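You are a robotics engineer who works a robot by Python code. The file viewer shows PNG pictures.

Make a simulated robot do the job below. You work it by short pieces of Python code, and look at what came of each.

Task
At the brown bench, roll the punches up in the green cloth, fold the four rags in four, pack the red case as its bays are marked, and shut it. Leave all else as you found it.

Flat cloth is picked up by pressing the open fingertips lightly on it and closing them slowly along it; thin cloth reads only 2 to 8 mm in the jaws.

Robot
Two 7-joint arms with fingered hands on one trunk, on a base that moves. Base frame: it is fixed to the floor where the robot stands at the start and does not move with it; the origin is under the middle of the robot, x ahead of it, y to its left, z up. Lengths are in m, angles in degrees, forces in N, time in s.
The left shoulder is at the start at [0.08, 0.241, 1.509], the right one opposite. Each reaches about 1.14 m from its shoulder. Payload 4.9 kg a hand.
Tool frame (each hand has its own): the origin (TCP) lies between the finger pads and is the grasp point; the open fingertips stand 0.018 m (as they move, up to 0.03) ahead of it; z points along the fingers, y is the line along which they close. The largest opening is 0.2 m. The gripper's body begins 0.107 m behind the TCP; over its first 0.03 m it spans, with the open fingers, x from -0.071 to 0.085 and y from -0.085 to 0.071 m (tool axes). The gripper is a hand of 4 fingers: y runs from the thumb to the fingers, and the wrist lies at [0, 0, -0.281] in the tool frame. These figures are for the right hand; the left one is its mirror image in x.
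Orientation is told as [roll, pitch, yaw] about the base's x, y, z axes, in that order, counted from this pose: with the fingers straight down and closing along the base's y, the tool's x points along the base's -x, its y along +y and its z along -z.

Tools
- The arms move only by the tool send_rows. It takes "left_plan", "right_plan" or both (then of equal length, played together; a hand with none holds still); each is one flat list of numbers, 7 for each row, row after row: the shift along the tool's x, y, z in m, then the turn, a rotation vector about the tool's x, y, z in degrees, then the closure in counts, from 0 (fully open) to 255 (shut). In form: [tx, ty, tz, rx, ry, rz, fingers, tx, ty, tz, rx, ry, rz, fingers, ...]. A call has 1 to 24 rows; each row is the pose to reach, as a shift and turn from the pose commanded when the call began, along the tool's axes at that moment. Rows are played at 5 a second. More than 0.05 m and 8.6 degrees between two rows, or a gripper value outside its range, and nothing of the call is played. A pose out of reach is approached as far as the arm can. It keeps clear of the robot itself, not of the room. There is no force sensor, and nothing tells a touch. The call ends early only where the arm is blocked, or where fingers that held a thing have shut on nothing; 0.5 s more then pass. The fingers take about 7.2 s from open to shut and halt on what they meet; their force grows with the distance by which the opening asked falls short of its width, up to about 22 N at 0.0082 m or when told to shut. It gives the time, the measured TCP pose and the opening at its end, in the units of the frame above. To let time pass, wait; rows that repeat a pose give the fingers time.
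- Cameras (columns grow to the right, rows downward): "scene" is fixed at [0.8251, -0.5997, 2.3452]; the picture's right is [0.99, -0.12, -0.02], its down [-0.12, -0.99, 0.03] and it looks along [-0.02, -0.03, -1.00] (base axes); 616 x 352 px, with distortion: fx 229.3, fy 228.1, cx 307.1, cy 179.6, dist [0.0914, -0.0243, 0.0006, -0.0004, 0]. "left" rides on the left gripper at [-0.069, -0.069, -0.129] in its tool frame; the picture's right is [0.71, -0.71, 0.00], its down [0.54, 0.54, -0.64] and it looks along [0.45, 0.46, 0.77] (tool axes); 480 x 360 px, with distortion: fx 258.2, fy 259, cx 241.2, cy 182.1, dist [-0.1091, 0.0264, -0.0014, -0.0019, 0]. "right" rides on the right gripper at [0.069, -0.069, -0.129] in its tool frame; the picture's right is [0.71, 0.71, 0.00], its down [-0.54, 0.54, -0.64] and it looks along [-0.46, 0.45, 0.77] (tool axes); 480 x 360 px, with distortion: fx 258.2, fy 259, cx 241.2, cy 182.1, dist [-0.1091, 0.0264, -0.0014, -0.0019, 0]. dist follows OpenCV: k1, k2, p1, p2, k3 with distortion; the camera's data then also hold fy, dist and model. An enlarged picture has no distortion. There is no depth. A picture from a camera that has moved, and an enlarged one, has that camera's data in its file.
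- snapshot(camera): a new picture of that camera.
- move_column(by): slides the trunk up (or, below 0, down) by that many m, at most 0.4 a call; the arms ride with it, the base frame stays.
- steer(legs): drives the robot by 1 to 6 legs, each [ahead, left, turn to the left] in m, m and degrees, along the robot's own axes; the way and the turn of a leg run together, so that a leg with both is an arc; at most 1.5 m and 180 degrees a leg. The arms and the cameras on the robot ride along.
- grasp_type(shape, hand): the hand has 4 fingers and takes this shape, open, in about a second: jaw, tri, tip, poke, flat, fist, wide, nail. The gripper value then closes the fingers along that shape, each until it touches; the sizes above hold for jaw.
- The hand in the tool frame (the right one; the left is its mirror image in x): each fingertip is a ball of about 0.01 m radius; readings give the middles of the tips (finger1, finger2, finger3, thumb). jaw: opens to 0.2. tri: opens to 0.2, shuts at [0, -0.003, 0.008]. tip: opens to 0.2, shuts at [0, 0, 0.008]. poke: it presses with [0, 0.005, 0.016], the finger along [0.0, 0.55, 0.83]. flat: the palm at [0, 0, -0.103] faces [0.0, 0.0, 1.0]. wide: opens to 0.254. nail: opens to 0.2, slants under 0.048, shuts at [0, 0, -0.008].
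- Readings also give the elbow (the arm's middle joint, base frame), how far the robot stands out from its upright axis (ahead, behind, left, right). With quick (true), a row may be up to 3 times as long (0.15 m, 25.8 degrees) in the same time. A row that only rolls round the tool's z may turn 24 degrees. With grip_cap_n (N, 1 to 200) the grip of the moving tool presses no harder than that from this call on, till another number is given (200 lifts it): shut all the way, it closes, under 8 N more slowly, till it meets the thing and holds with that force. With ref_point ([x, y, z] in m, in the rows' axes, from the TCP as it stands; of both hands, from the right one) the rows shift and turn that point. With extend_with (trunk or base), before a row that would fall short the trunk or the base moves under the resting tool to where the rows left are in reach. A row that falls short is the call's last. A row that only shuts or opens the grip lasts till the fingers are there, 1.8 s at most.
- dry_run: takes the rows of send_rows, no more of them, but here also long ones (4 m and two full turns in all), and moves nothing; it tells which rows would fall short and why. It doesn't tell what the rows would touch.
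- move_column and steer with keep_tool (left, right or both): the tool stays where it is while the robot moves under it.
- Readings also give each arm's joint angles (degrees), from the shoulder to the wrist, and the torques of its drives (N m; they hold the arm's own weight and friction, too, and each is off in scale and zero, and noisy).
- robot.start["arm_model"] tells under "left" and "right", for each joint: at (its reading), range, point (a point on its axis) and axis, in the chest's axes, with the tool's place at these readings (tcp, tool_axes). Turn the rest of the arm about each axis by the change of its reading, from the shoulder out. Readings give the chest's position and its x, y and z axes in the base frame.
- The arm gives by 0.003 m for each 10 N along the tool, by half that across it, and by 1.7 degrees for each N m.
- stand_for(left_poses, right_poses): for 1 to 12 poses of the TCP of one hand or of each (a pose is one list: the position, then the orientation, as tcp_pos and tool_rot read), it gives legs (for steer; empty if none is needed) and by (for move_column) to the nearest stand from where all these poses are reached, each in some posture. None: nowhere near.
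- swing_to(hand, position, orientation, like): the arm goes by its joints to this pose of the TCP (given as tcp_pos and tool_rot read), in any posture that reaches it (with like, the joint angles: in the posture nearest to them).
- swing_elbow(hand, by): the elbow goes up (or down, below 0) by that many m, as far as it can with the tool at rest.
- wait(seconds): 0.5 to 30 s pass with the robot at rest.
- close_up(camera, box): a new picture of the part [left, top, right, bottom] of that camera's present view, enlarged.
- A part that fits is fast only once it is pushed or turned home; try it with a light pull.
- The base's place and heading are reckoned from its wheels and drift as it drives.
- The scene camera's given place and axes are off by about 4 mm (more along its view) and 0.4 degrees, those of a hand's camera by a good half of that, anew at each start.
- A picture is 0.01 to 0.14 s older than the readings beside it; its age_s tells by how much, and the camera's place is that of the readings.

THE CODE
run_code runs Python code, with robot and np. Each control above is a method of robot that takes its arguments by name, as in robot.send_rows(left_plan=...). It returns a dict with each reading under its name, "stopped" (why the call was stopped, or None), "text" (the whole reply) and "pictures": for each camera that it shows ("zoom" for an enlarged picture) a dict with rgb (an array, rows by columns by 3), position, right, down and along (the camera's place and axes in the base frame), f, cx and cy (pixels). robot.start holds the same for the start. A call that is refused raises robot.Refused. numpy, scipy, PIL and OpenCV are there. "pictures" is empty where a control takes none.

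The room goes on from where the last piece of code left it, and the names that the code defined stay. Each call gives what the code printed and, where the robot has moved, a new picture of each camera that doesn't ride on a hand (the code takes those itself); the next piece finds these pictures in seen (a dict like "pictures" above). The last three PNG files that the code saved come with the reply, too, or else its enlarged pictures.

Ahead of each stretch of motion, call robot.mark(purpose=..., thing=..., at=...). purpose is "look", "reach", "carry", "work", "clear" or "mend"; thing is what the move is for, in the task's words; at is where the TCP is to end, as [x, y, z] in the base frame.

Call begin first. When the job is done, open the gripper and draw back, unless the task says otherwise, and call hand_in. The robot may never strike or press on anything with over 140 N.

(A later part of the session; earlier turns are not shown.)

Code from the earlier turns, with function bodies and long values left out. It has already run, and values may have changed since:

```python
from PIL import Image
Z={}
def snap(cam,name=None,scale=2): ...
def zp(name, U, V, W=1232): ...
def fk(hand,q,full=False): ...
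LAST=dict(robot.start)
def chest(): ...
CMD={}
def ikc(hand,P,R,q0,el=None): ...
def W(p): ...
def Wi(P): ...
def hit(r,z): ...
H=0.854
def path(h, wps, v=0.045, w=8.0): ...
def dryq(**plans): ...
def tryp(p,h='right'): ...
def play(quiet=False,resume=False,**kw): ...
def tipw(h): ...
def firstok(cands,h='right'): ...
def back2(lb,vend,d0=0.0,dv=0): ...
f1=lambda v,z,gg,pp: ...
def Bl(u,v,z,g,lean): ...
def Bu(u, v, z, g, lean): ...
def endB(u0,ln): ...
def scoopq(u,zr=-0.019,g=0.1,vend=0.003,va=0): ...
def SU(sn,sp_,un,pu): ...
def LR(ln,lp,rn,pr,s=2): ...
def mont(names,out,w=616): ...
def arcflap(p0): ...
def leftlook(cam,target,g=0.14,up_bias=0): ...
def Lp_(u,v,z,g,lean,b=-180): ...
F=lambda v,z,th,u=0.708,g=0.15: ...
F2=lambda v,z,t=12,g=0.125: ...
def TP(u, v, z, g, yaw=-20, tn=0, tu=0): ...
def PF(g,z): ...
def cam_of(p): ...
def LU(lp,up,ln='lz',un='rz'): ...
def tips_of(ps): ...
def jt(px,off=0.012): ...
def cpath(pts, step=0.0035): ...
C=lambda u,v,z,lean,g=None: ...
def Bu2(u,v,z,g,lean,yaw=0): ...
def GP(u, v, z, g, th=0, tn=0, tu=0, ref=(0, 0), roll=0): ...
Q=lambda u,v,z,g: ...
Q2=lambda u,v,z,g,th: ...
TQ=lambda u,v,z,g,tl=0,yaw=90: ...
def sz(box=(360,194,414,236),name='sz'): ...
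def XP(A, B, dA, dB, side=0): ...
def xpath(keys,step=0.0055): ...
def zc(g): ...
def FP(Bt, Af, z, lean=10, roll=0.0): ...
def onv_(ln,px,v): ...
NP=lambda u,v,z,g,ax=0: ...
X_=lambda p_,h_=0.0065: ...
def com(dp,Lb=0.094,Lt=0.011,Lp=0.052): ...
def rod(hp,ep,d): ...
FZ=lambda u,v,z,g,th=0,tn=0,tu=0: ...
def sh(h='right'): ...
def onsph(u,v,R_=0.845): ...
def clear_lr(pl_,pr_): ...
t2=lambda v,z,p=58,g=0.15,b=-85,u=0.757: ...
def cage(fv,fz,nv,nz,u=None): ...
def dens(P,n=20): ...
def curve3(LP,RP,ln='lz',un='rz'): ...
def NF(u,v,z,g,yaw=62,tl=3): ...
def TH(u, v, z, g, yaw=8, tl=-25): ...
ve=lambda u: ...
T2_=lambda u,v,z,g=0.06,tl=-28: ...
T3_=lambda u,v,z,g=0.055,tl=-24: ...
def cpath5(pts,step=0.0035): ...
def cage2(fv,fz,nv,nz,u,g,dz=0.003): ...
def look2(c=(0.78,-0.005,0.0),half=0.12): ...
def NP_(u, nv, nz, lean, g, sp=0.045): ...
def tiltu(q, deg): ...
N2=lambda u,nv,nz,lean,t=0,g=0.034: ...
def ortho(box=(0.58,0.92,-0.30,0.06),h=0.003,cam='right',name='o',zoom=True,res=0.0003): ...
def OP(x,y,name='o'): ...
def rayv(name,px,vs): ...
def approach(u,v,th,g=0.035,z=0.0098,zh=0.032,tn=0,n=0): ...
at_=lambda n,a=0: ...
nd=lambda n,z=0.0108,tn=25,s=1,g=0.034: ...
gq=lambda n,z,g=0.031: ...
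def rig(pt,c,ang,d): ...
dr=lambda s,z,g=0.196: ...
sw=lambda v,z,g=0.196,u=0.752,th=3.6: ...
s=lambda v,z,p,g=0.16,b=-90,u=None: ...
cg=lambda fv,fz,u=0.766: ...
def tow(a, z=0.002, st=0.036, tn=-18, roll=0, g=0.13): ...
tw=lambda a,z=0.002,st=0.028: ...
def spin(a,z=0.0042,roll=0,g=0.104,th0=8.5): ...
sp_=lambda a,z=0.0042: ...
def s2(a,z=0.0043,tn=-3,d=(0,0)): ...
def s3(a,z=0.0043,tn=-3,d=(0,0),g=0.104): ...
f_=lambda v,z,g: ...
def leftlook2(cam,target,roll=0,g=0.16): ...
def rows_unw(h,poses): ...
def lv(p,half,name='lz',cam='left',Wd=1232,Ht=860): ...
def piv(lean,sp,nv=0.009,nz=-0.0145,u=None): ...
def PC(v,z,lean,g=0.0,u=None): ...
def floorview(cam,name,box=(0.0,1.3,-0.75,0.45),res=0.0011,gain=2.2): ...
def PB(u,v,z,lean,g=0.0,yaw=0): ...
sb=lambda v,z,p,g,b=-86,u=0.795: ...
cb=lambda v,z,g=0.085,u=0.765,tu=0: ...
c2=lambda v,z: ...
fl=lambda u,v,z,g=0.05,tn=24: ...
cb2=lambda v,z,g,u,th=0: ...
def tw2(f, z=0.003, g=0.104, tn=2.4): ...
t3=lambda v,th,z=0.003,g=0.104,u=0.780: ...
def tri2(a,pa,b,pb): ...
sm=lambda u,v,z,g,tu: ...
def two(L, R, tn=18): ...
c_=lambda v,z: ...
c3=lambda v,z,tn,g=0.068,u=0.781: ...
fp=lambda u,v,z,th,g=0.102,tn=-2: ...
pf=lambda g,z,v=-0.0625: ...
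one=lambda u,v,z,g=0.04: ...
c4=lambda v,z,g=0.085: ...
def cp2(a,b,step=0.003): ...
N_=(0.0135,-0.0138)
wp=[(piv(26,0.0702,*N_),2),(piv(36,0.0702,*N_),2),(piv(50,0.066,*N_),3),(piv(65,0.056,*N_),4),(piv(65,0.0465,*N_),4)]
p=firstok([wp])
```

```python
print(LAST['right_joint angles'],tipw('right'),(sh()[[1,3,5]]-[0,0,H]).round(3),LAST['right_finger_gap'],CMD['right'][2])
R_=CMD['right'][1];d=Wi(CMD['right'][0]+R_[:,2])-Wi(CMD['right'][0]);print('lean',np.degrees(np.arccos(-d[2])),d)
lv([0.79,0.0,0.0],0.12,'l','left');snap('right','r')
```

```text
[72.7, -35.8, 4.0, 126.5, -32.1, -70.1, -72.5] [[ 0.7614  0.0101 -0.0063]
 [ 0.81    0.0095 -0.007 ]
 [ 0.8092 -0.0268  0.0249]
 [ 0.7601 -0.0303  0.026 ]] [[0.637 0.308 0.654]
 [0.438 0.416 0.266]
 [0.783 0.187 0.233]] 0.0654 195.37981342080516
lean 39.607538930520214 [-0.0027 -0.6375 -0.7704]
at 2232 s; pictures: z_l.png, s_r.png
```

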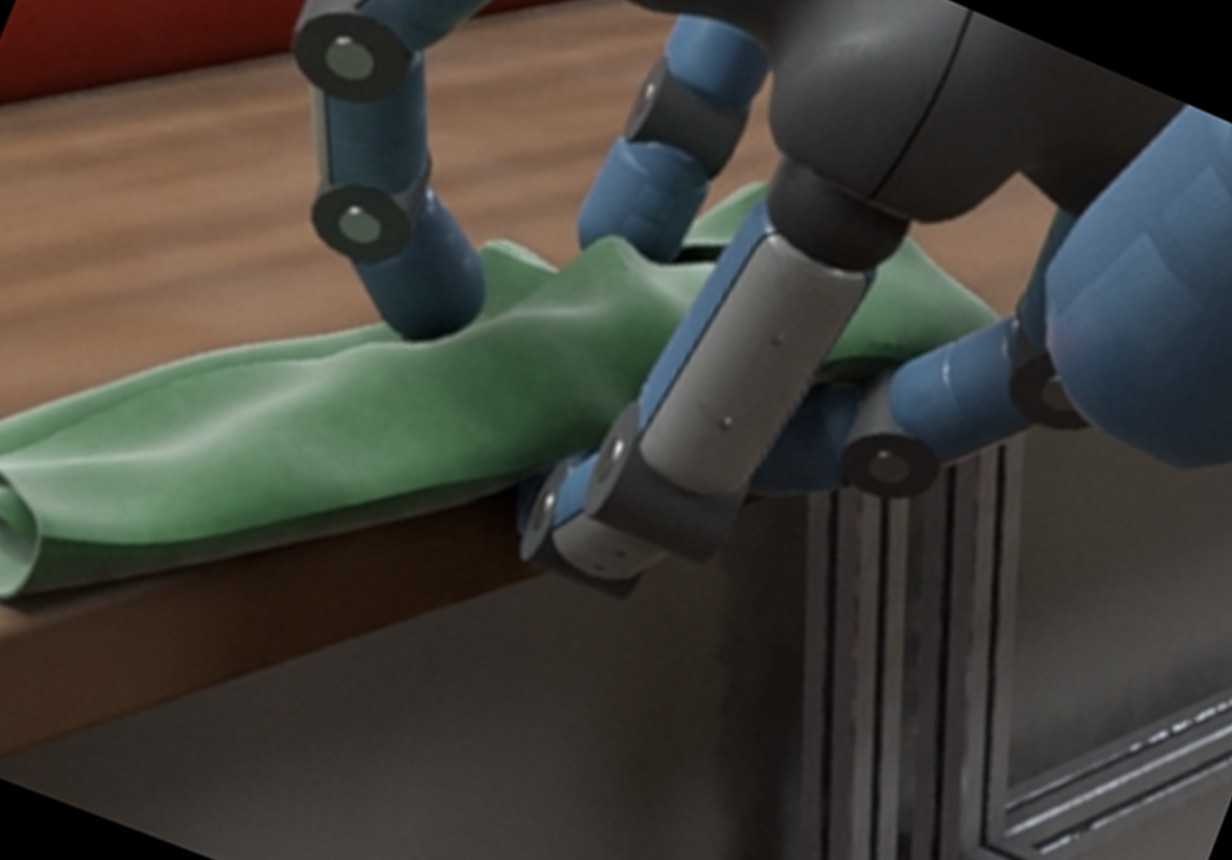

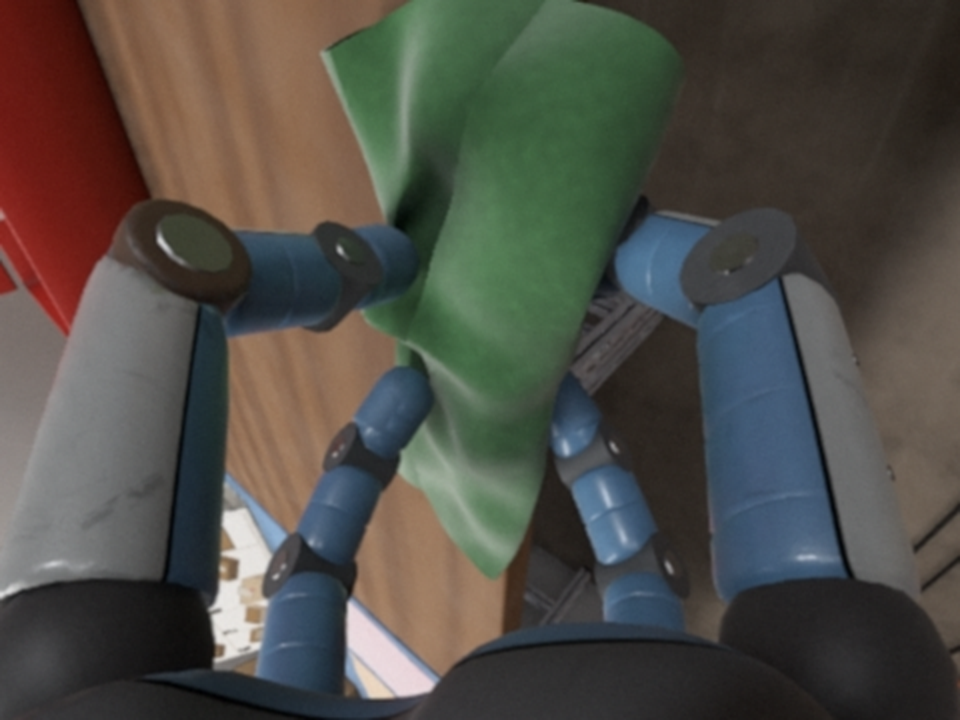

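```python
q0=np.array(LAST['right_joint angles']);Cp,Ca=chest()
qq=q0.copy()
for L in (43,46,50,54,58,62,65):
    ps=piv(L,0.05,0.0105,-0.007);qq,e,an,E=ikc('right',ps[0],ps[1],qq);print(L,qq.round(1),(E-[0,0,H]).round(3))
for nm,ps,q_ in [('scoop23',s(-0.010,0.040,23,0.141),[75.9,-37.6,-6.0,123.8,-69.7,-62.4,-52.7]),('open38',c3(0.032,-0.004,38),[77.9,-37.2,0.3,128.9,-32.5,-71.2,-73.3]),('scoop14',s(0.008,0.045,14,0.18),[75.7,-39.2,-10.1,121.0,-84.6,-64.5,-42.9]),('s12',s(0.019,0.004,12,0.12),[73.4,-37.1,-11.0,109.9,-90.0,-67.5,-32.0])]:
    _,_,pts=fk('right',q_,True);print(nm,[(Wi(Cp+Ca@x)-[0,0,H]).round(3).tolist() for x in (pts[3],pts[5])])
for L in (50,57,65):
    p=path('right',[(piv(L,0.05,0.0105,-0.007),int((L-40)/2.5))]);print(L,dryq(right=p)[0][:300])
```

```text
43 [ 72.7 -35.4   3.4 124.7 -35.6 -68.1 -70.2] [0.466 0.416 0.264]
46 [ 72.7 -36.2   1.9 123.8 -40.2 -66.3 -66.9] [0.463 0.42  0.267]
50 [ 72.7 -36.9   0.1 122.2 -46.6 -64.3 -62.2] [0.459 0.424 0.27 ]
54 [ 72.7 -37.4  -1.6 120.3 -53.1 -62.8 -57.2] [0.457 0.426 0.272]
58 [ 72.5 -37.7  -3.  118.2 -59.7 -62.  -52. ] [0.455 0.428 0.273]
62 [ 72.2 -37.7  -4.2 115.8 -66.2 -61.8 -46.6] [0.455 0.427 0.273]
65 [ 71.8 -37.6  -4.9 113.8 -71.  -62.2 -42.7] [0.455 0.426 0.273]
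scoop23 [[0.439, 0.44, 0.273], [0.8, 0.246, 0.208]]
open38 [[0.443, 0.441, 0.271], [0.78, 0.2, 0.245]]
scoop14 [[0.431, 0.447, 0.28], [0.8, 0.283, 0.186]]
s12 [[0.437, 0.432, 0.271], [0.8, 0.303, 0.116]]
50 every row is in reach
57 every row is in reach
65 every row is in reach
at 2232 s; pictures: scene
```

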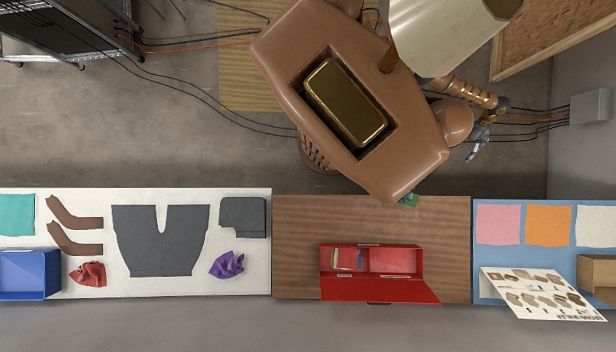

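```python
gk=CMD['right'][2]
p=[]
for L in np.arange(41.5,63.1,1.8):
    f=min(1,(L-40)/15);q=piv(L,0.05,0.0098+0.0017*f,-0.0066-0.0014*f);p.append([q[0],q[1],gk])
print(len(p),tryp(p))
play(right=p,resume=True,grip_cap_n=12);print(tipw('right'))
lv([0.79,0.0,0.005],0.10,'l','left');snap('right','r');lv([0.77,0.0,0.008],0.06,'r2','right')
```

```text
12 True
right t 2235.0 tcp [0.7857 0.0068 0.8729] err [-0.2  0.3  1.1] gap 0.0441 q [75.9, -39.2, -6.6, 116.8, -68.3, -60.2, -46.5]
[[ 0.7654  0.0106 -0.0025]
 [ 0.8067  0.0102 -0.002 ]
 [ 0.8078 -0.011   0.0337]
 [ 0.7627 -0.0107  0.0349]]
at 2236 s; pictures: scene, z_l.png, s_r.png, z_r2.png
```

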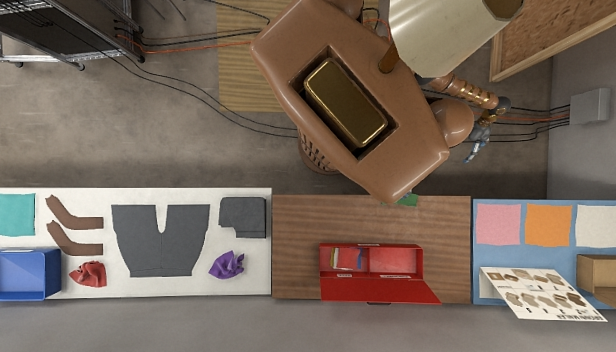

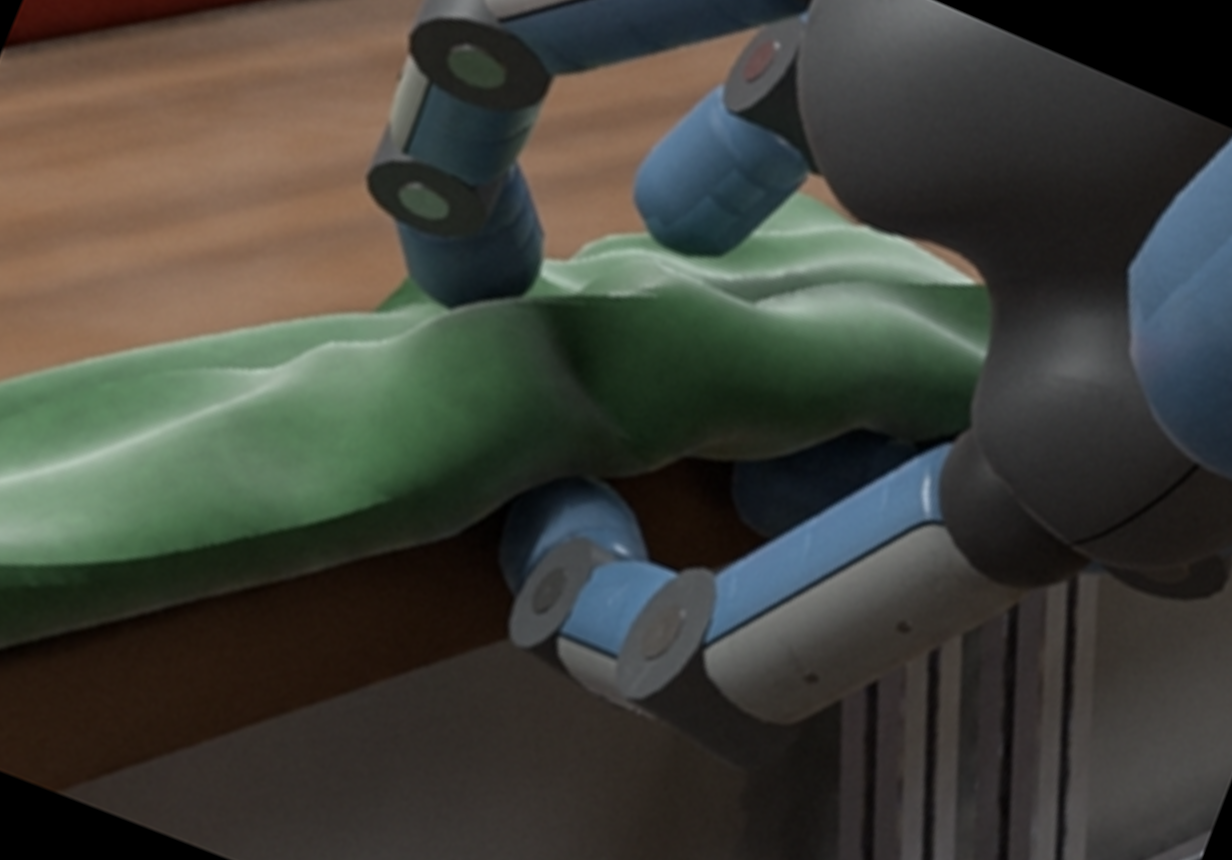

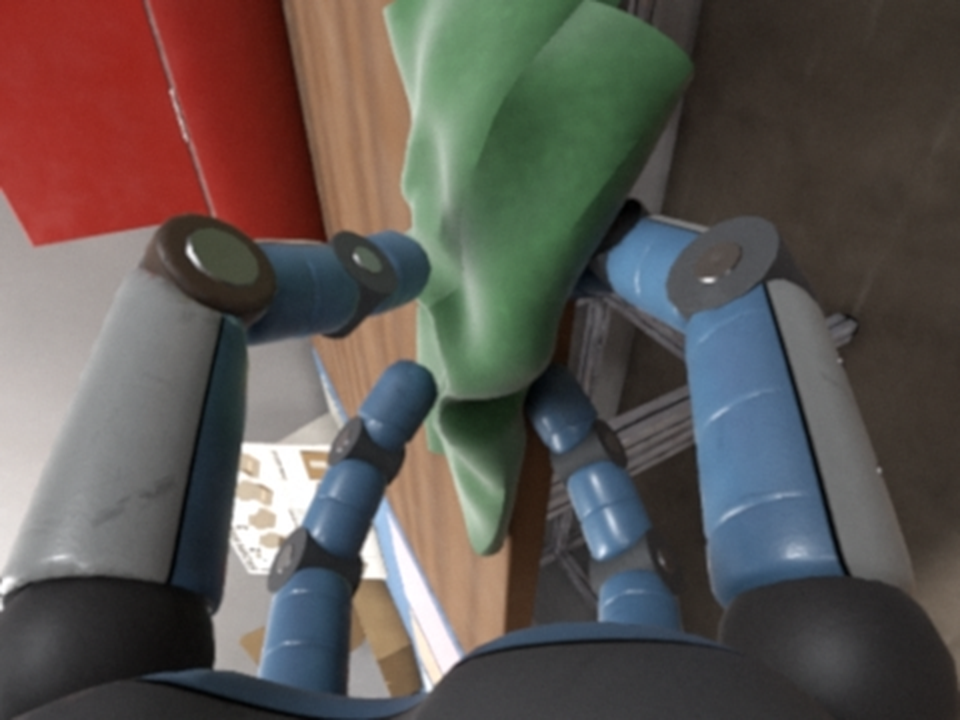

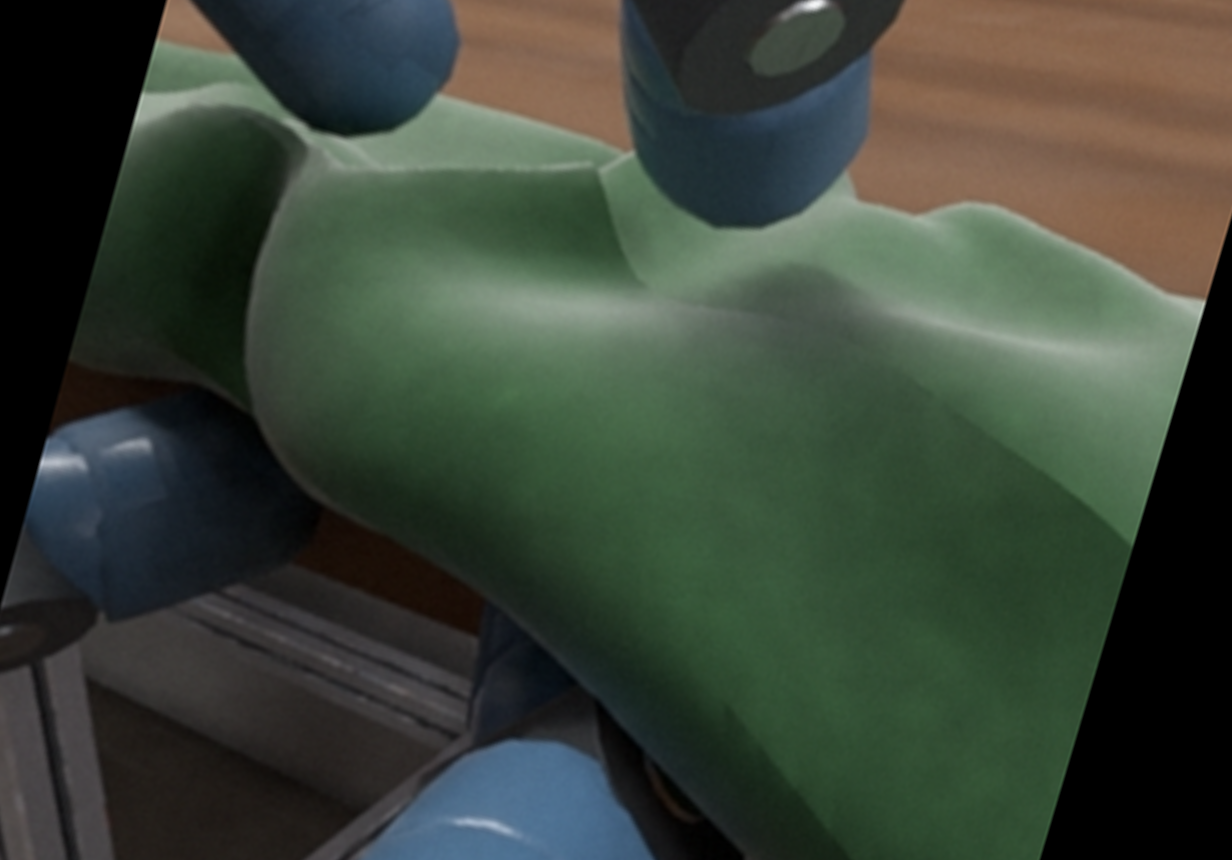

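```python
a=CMD['right'];play(right=[[a[0],a[1],255]]*3,resume=True,grip_cap_n=22);t=tipw('right');print(t,np.linalg.norm(t[0]-t[3]),np.linalg.norm(t[1]-t[2]));print(LAST['right_fingertips'])
lv([0.79,0.0,0.01],0.09,'l','left');snap('right','r');lv([0.77,0.0,0.012],0.06,'r2','right')
```

```text
right t 2239.1 tcp [0.785  0.0049 0.8727] err [-1.1 -1.5  0.9] gap 0.0153 q [75.9, -39.2, -6.4, 116.8, -68.2, -60.1, -46.5]
[[ 0.7773  0.0073  0.0069]
 [ 0.7912  0.0059  0.0071]
 [ 0.7935 -0.0051  0.0234]
 [ 0.7769 -0.0044  0.0229]] 0.019825488644671534 0.019798484790508587
[[0.0136, 0.0026, 0.0035], [0.0032, 0.0119, 0.0047], [-0.0123, -0.0002, 0.0066], [-0.0001, -0.0115, 0.0062]]
at 2239 s; pictures: scene, z_l.png, s_r.png, z_r2.png
```

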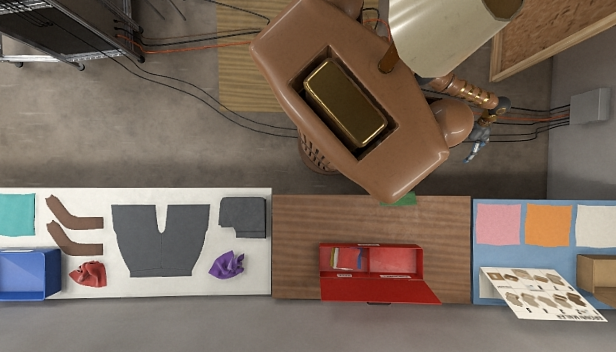

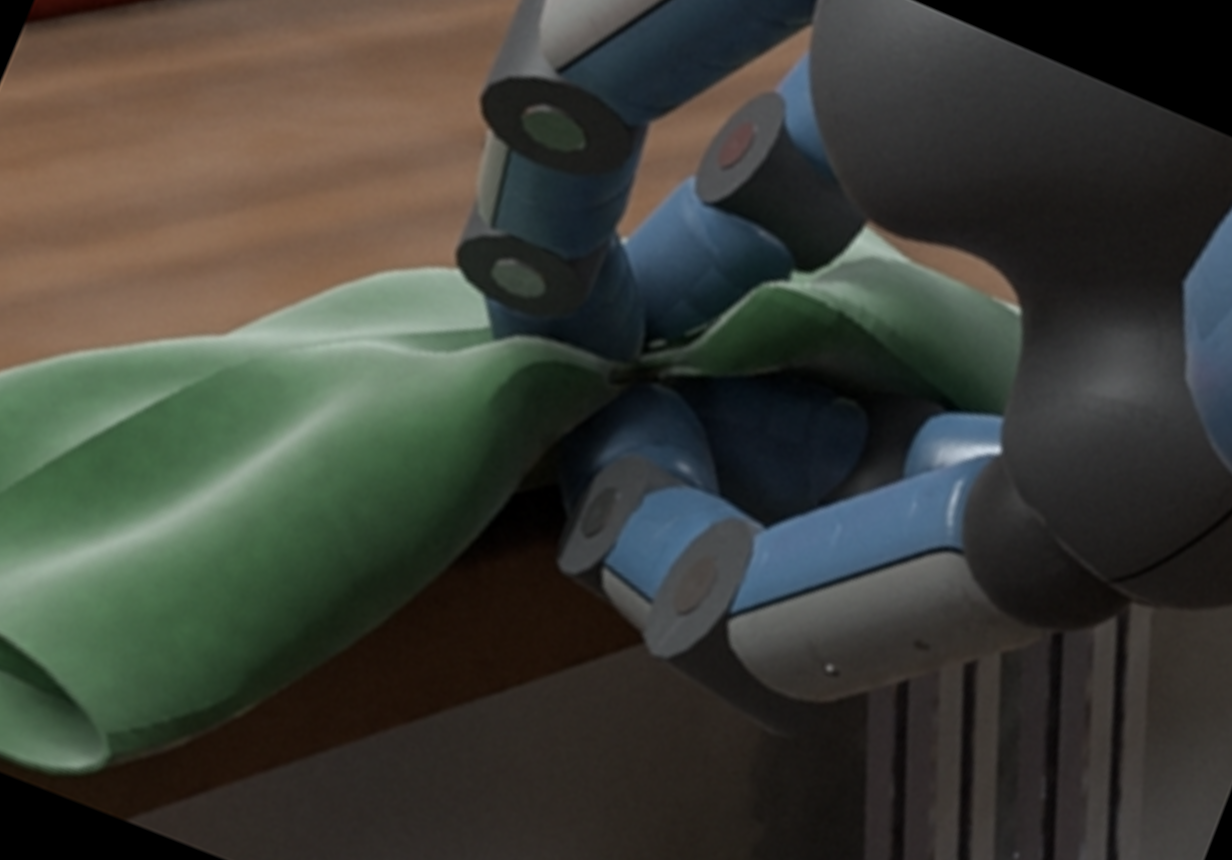

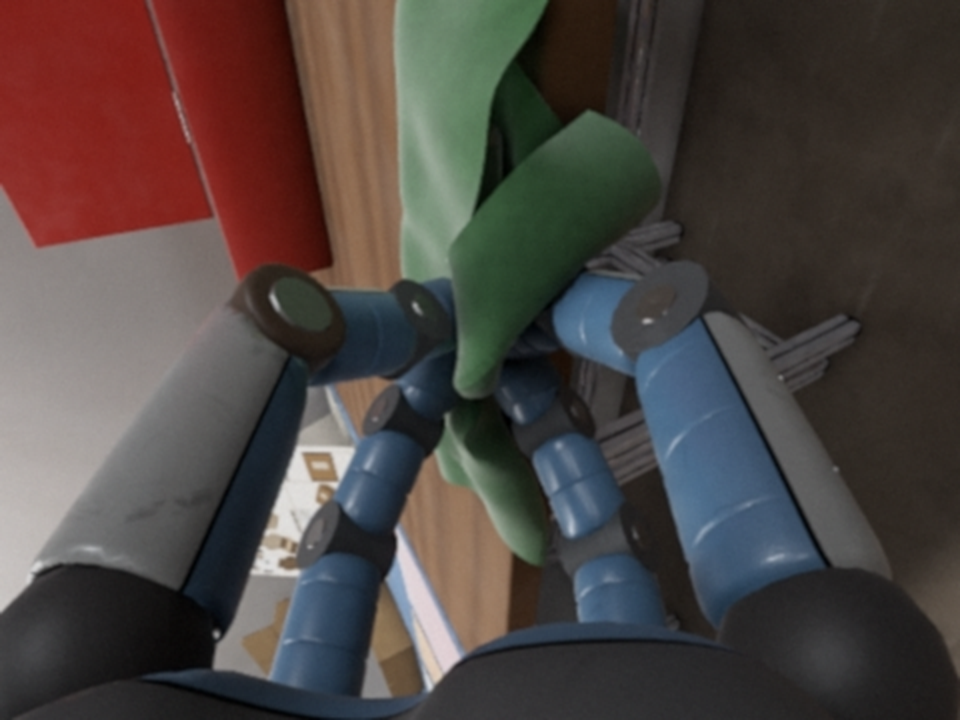

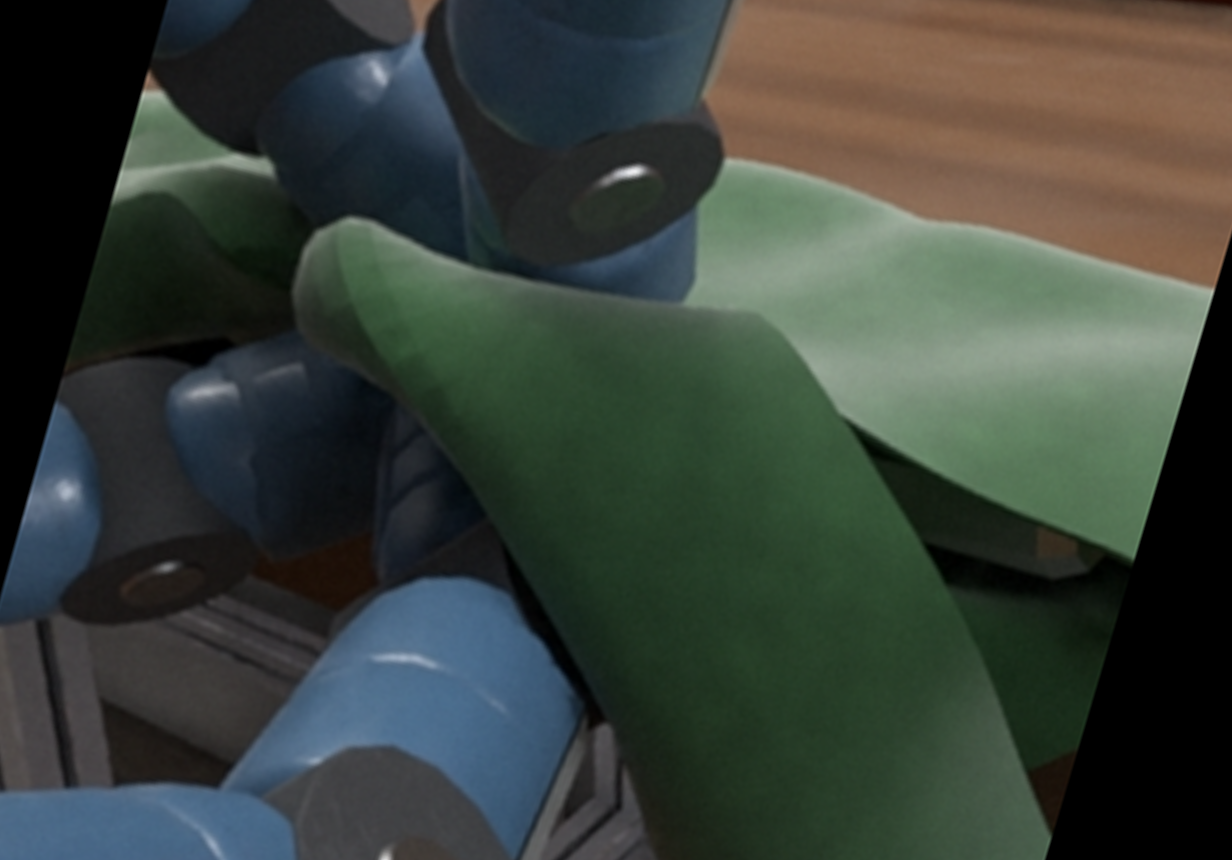

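```python
lv([0.735,-0.008,0.004],0.03,'r3','right')
a=Z['r3']['rgb'].astype(float);Image.fromarray(np.clip((a/140)**0.7*255,0,255).astype('u1')).save('z_r3.png')
for px in [(1080,578),(1040,540),(1097,565),(900,530)]:print(px,[(Wi(hit(zp('r2',*px),H+h_))-[0,0,H]).round(4).tolist() for h_ in (-0.003,0.001,0.007)],rayv('r2',px,[-0.005]))
sz([365,188,435,228]);print(cam_of(CMD['right']))
```

```text
(1080, 578) [[0.7306, -0.0244, -0.003], [0.7284, -0.0175, 0.001], [0.7253, -0.0072, 0.007]] [[0.725, -0.005, 0.008]]
(1040, 540) [[0.7368, -0.0295, -0.003], [0.7344, -0.0224, 0.001], [0.7308, -0.0117, 0.007]] [[0.729, -0.005, 0.011]]
(1097, 565) [[0.7301, -0.0279, -0.003], [0.728, -0.0208, 0.001], [0.7249, -0.0103, 0.007]] [[0.723, -0.005, 0.01]]
(900, 530) [[0.7497, -0.0231, -0.003], [0.7467, -0.0163, 0.001], [0.7421, -0.0061, 0.007]] [[0.742, -0.005, 0.008]]
(array([0.688, 0.12 , 0.08 ]), array([ 0.64, -0.68, -0.36]))
at 2239 s; pictures: z_r3.png, z_sz.png
```

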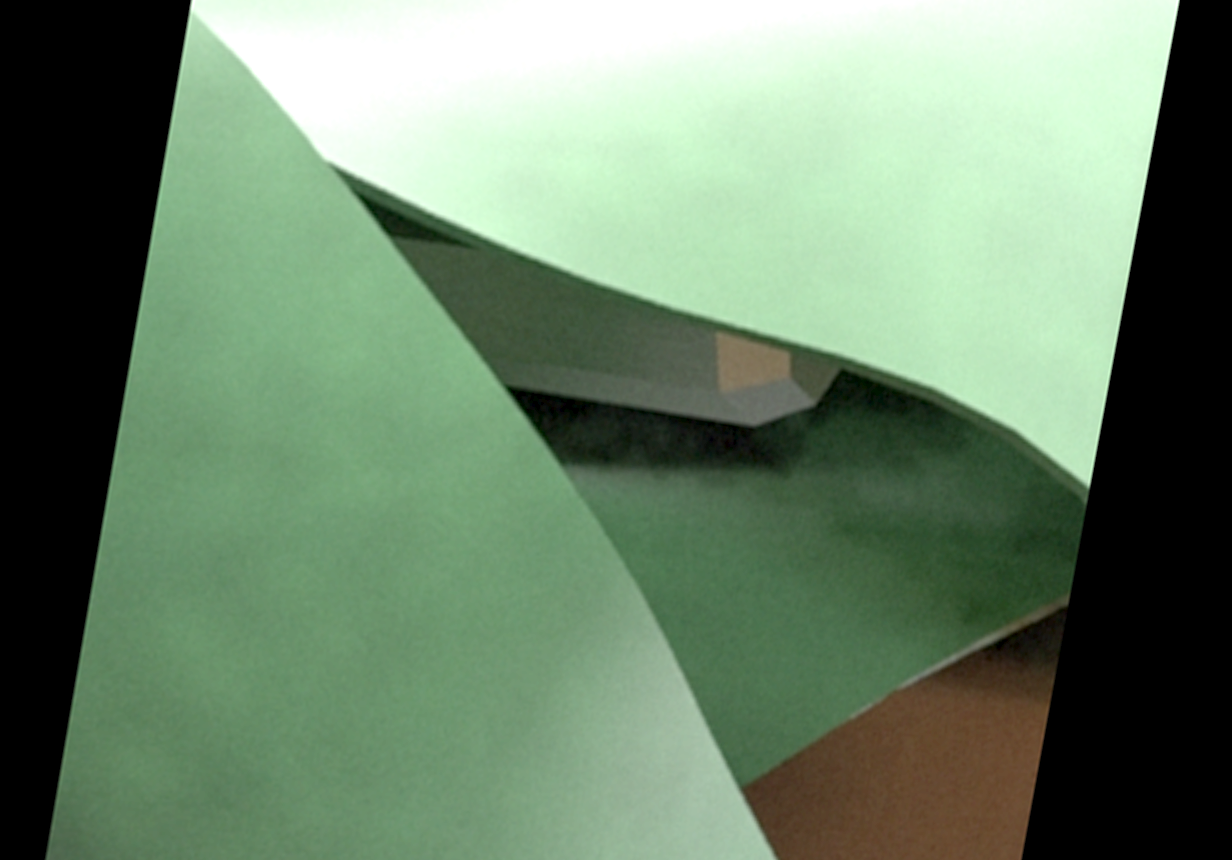

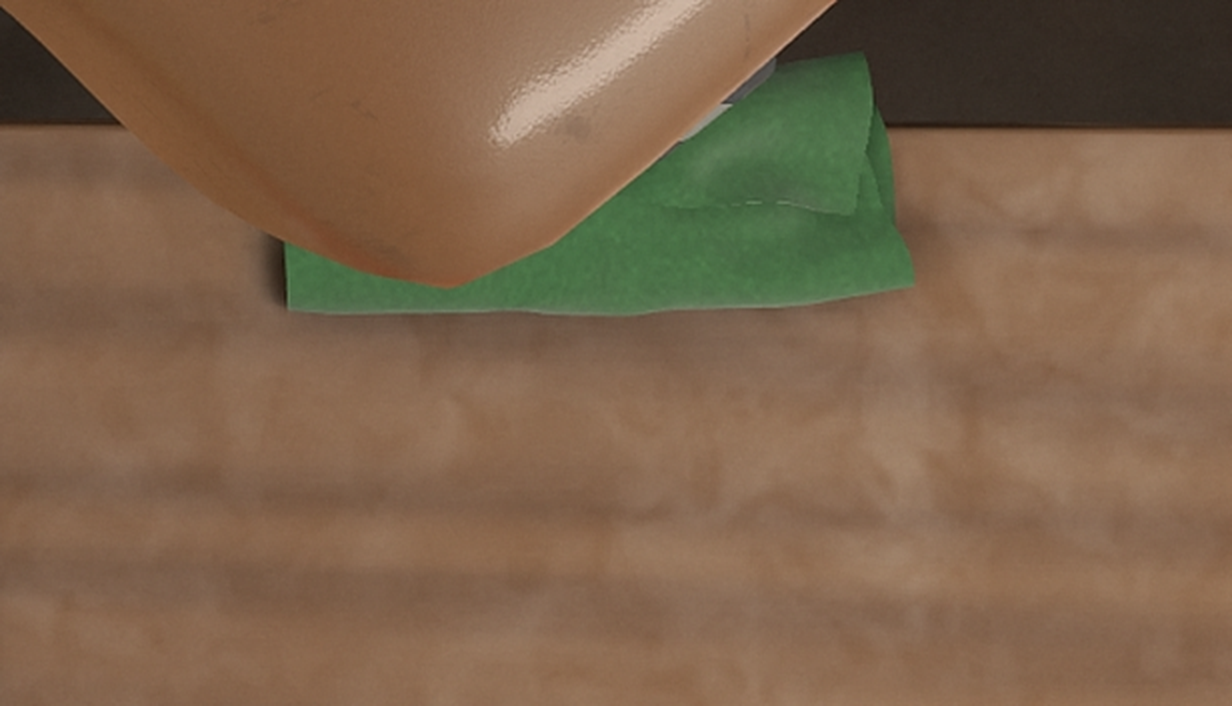

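```python
robot.mark(purpose='mend',thing='punch roll: grip missed the punch',at=list(map(float,PC(0.014,0.007,61)[0])))
a=CMD['right'];m=Wi(a[0]+0.008*a[1][:,2])-[0,0,H];print(m)
p=firstok([[(PC(m[1]+0.007,m[2]-0.005,61.3),3),(PC(m[1]+0.0135,m[2]-0.008,61.3),3)]])
play(right=p,resume=True,grip_cap_n=22);print(tipw('right'))
lv([0.735,-0.008,0.004],0.04,'r3','right')
a=Z['r3']['rgb'].astype(float);Image.fromarray(np.clip((a/160)**0.75*255,0,255).astype('u1')).save('z_r3.png')
lv([0.79,0.0,0.0],0.14,'l','left');sz([365,188,435,228])
```

```text
[ 0.786  -0.0005  0.0139]
cand 0 6
right t 2240.7 tcp [0.7857 0.0163 0.8668] err [-0.7 -3.7  3. ] gap 0.0153 q [75.7, -39.5, -7.7, 115.6, -70.4, -60.7, -44.0]
[[0.778  0.0186 0.001 ]
 [0.7919 0.0171 0.0012]
 [0.7942 0.0063 0.0176]
 [0.7776 0.007  0.0171]]
at 2243 s; pictures: scene, z_r3.png, z_l.png, z_sz.png
```

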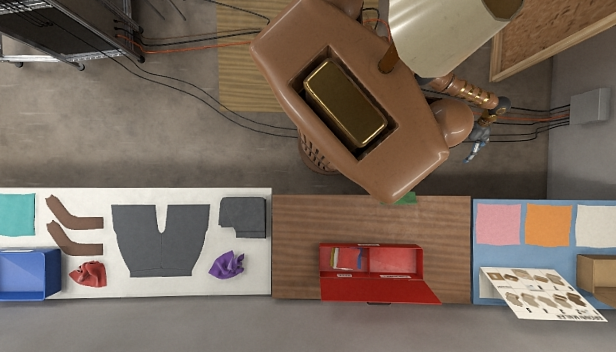

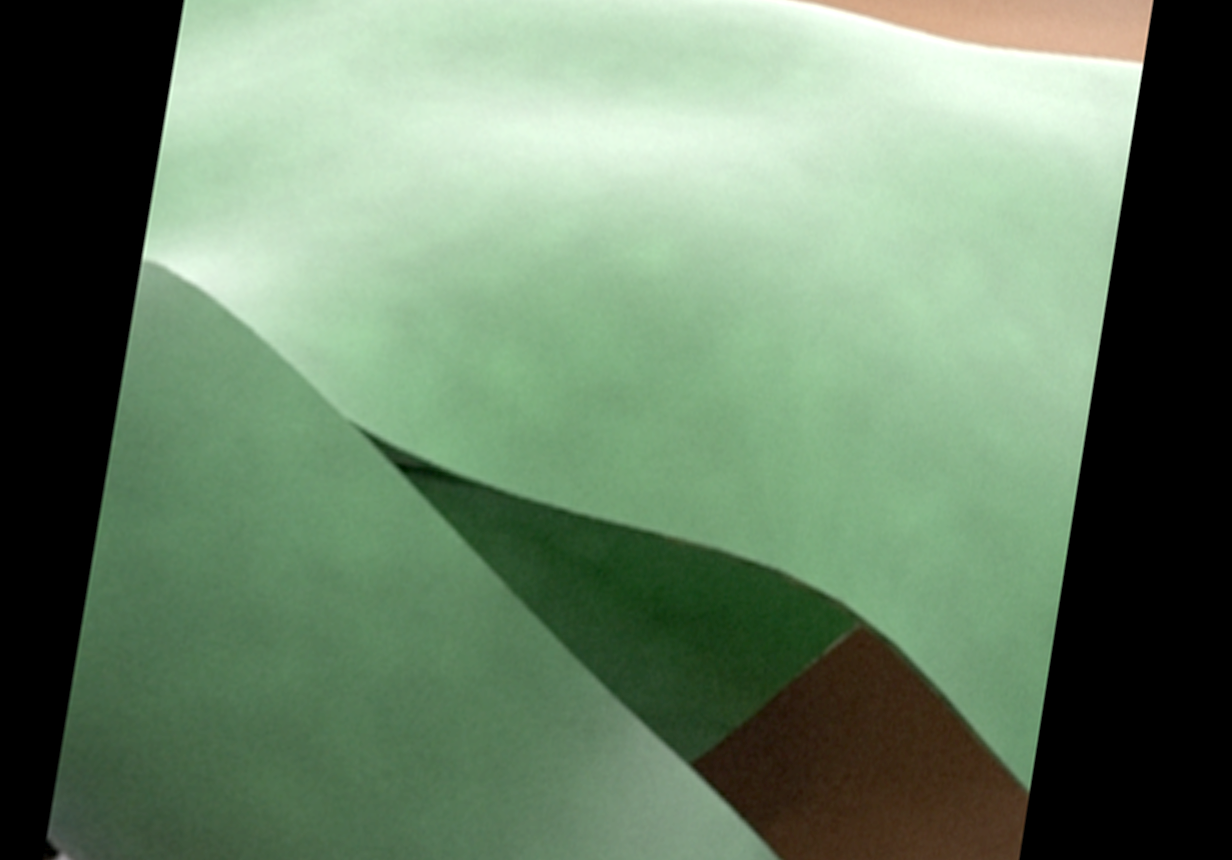

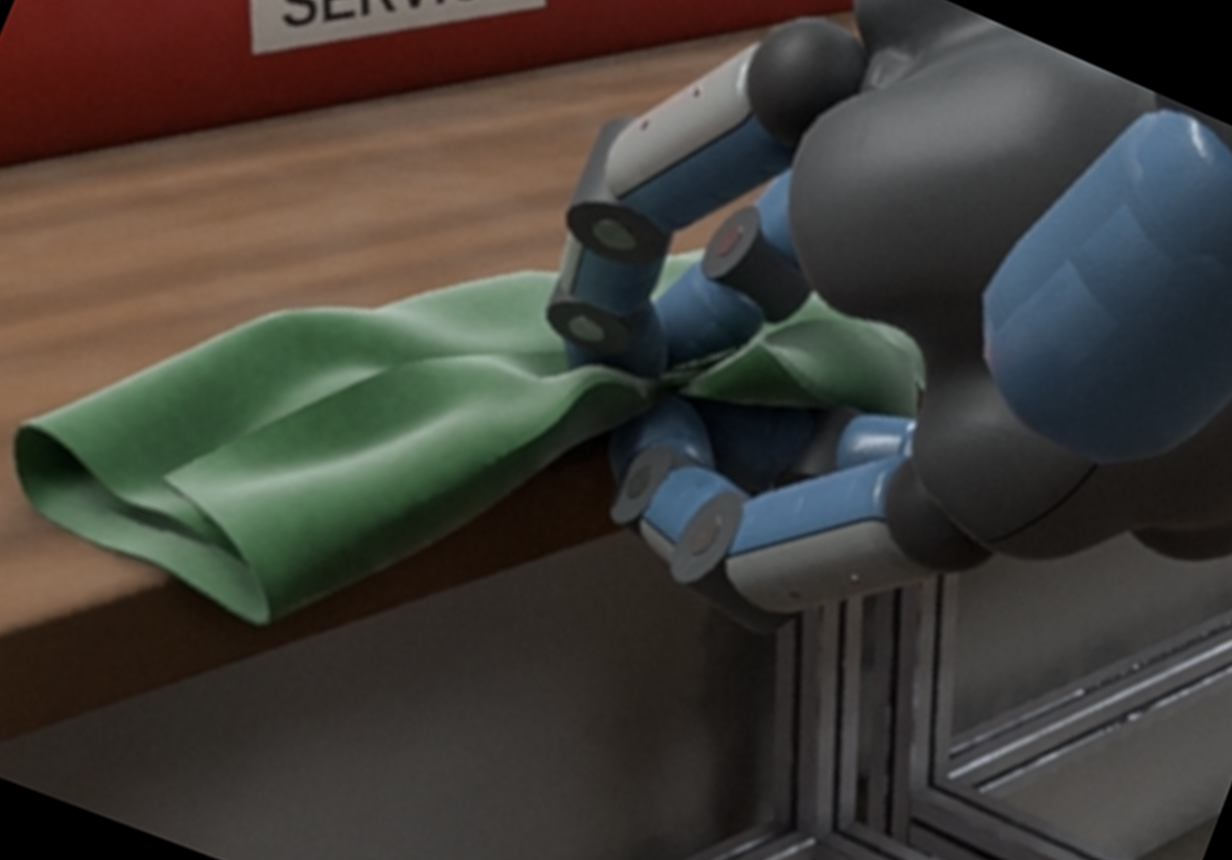

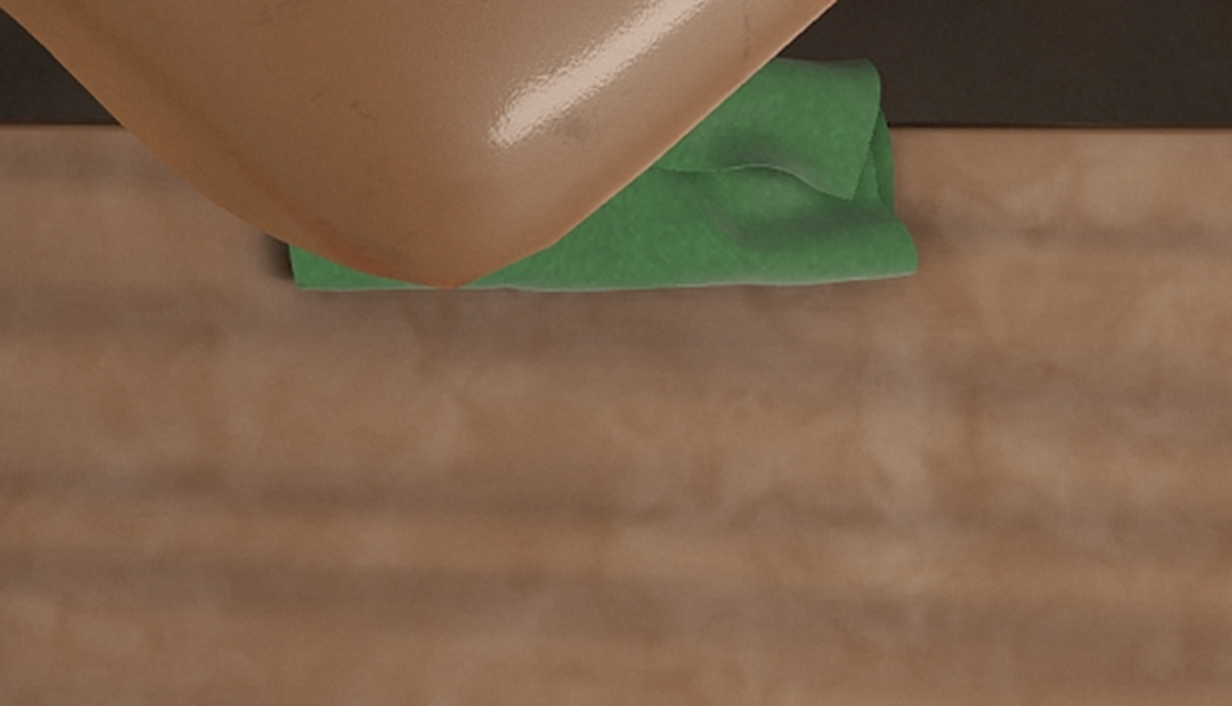

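```python
print(tipw('right'), LAST['right_finger_gap'])
lv([0.80,-0.01,0.0],0.16,'a')
snap('right','r')
sz([365,188,435,228])
import linecache
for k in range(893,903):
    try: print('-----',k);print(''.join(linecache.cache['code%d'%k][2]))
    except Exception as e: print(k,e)
```

```text
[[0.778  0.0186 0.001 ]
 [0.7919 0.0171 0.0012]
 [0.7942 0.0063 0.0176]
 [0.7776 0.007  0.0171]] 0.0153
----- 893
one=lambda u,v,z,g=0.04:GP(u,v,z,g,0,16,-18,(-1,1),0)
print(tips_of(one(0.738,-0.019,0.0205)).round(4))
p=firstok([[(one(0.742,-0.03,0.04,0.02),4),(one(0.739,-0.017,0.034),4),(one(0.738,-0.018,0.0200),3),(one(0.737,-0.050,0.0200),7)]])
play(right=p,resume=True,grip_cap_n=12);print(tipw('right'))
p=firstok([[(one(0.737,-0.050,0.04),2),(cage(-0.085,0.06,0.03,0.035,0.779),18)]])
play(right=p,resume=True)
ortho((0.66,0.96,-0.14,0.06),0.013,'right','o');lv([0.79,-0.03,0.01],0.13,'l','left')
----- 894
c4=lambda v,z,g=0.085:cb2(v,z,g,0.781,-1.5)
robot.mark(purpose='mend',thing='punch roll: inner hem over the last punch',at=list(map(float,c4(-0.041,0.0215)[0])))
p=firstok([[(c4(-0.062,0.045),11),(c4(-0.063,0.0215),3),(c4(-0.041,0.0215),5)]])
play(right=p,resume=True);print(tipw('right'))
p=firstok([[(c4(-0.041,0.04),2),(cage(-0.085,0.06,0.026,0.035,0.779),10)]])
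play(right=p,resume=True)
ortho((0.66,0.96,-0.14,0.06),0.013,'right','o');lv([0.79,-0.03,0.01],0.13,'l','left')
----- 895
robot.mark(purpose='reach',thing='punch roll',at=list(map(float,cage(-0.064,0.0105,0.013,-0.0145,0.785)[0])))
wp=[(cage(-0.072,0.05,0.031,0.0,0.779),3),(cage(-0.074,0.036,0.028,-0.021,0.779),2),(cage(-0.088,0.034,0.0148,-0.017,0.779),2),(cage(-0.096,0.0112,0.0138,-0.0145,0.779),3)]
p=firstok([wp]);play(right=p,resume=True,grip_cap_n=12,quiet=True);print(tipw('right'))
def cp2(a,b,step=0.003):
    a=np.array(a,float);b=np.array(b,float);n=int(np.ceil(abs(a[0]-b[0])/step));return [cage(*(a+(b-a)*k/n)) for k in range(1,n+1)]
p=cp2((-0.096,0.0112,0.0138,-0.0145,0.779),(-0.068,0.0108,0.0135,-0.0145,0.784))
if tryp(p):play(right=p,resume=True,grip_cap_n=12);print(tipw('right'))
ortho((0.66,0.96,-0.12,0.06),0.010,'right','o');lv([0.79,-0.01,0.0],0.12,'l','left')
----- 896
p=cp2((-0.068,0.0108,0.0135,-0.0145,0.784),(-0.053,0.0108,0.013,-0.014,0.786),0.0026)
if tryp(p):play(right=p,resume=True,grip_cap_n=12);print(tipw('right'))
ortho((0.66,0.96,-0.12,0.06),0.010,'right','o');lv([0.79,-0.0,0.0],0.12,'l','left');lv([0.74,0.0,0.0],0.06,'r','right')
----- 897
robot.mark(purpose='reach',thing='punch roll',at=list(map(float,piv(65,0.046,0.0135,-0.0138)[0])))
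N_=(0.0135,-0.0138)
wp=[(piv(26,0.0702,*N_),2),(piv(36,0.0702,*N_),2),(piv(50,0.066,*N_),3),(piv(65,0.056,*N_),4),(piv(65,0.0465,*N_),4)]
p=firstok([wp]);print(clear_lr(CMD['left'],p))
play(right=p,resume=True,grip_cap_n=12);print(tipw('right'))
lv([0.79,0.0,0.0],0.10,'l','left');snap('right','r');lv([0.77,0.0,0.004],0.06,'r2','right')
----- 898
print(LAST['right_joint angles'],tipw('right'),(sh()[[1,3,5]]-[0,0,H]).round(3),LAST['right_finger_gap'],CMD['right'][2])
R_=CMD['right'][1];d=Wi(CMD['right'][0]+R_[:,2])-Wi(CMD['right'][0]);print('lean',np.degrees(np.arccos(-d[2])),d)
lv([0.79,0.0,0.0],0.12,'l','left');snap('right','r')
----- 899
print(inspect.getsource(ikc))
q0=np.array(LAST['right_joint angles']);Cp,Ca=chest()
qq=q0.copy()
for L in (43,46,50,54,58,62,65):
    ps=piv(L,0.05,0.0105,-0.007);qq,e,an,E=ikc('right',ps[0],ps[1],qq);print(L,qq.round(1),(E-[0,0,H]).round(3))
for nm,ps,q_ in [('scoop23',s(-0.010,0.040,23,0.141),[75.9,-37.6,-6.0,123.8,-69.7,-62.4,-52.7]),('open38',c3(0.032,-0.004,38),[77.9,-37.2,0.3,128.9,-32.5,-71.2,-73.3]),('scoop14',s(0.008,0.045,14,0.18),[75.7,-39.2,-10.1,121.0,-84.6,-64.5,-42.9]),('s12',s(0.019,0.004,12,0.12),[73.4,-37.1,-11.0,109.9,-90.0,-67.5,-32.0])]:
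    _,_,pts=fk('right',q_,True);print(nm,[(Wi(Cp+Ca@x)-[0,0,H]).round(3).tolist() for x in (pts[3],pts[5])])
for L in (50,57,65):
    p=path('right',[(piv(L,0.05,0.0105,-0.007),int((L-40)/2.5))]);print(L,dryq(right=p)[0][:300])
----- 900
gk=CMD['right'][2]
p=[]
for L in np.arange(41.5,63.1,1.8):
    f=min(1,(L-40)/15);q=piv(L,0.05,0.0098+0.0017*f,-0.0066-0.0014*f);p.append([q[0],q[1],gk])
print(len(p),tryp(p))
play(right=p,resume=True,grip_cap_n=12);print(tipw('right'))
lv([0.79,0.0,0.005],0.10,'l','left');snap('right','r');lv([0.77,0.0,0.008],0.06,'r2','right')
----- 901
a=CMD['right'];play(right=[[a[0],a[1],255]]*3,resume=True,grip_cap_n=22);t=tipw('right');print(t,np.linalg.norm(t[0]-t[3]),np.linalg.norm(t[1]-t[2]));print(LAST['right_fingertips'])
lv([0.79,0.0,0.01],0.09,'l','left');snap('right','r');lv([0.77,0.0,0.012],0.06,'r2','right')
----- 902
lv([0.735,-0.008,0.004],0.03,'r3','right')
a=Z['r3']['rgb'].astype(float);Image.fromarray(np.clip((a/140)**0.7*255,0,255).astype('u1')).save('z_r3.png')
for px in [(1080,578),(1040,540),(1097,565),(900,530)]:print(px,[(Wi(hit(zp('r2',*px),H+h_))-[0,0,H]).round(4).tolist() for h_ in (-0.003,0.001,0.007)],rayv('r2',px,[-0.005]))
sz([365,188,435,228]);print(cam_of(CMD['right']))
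at 2247 s; pictures: z_a.png, s_r.png, z_sz.png
```

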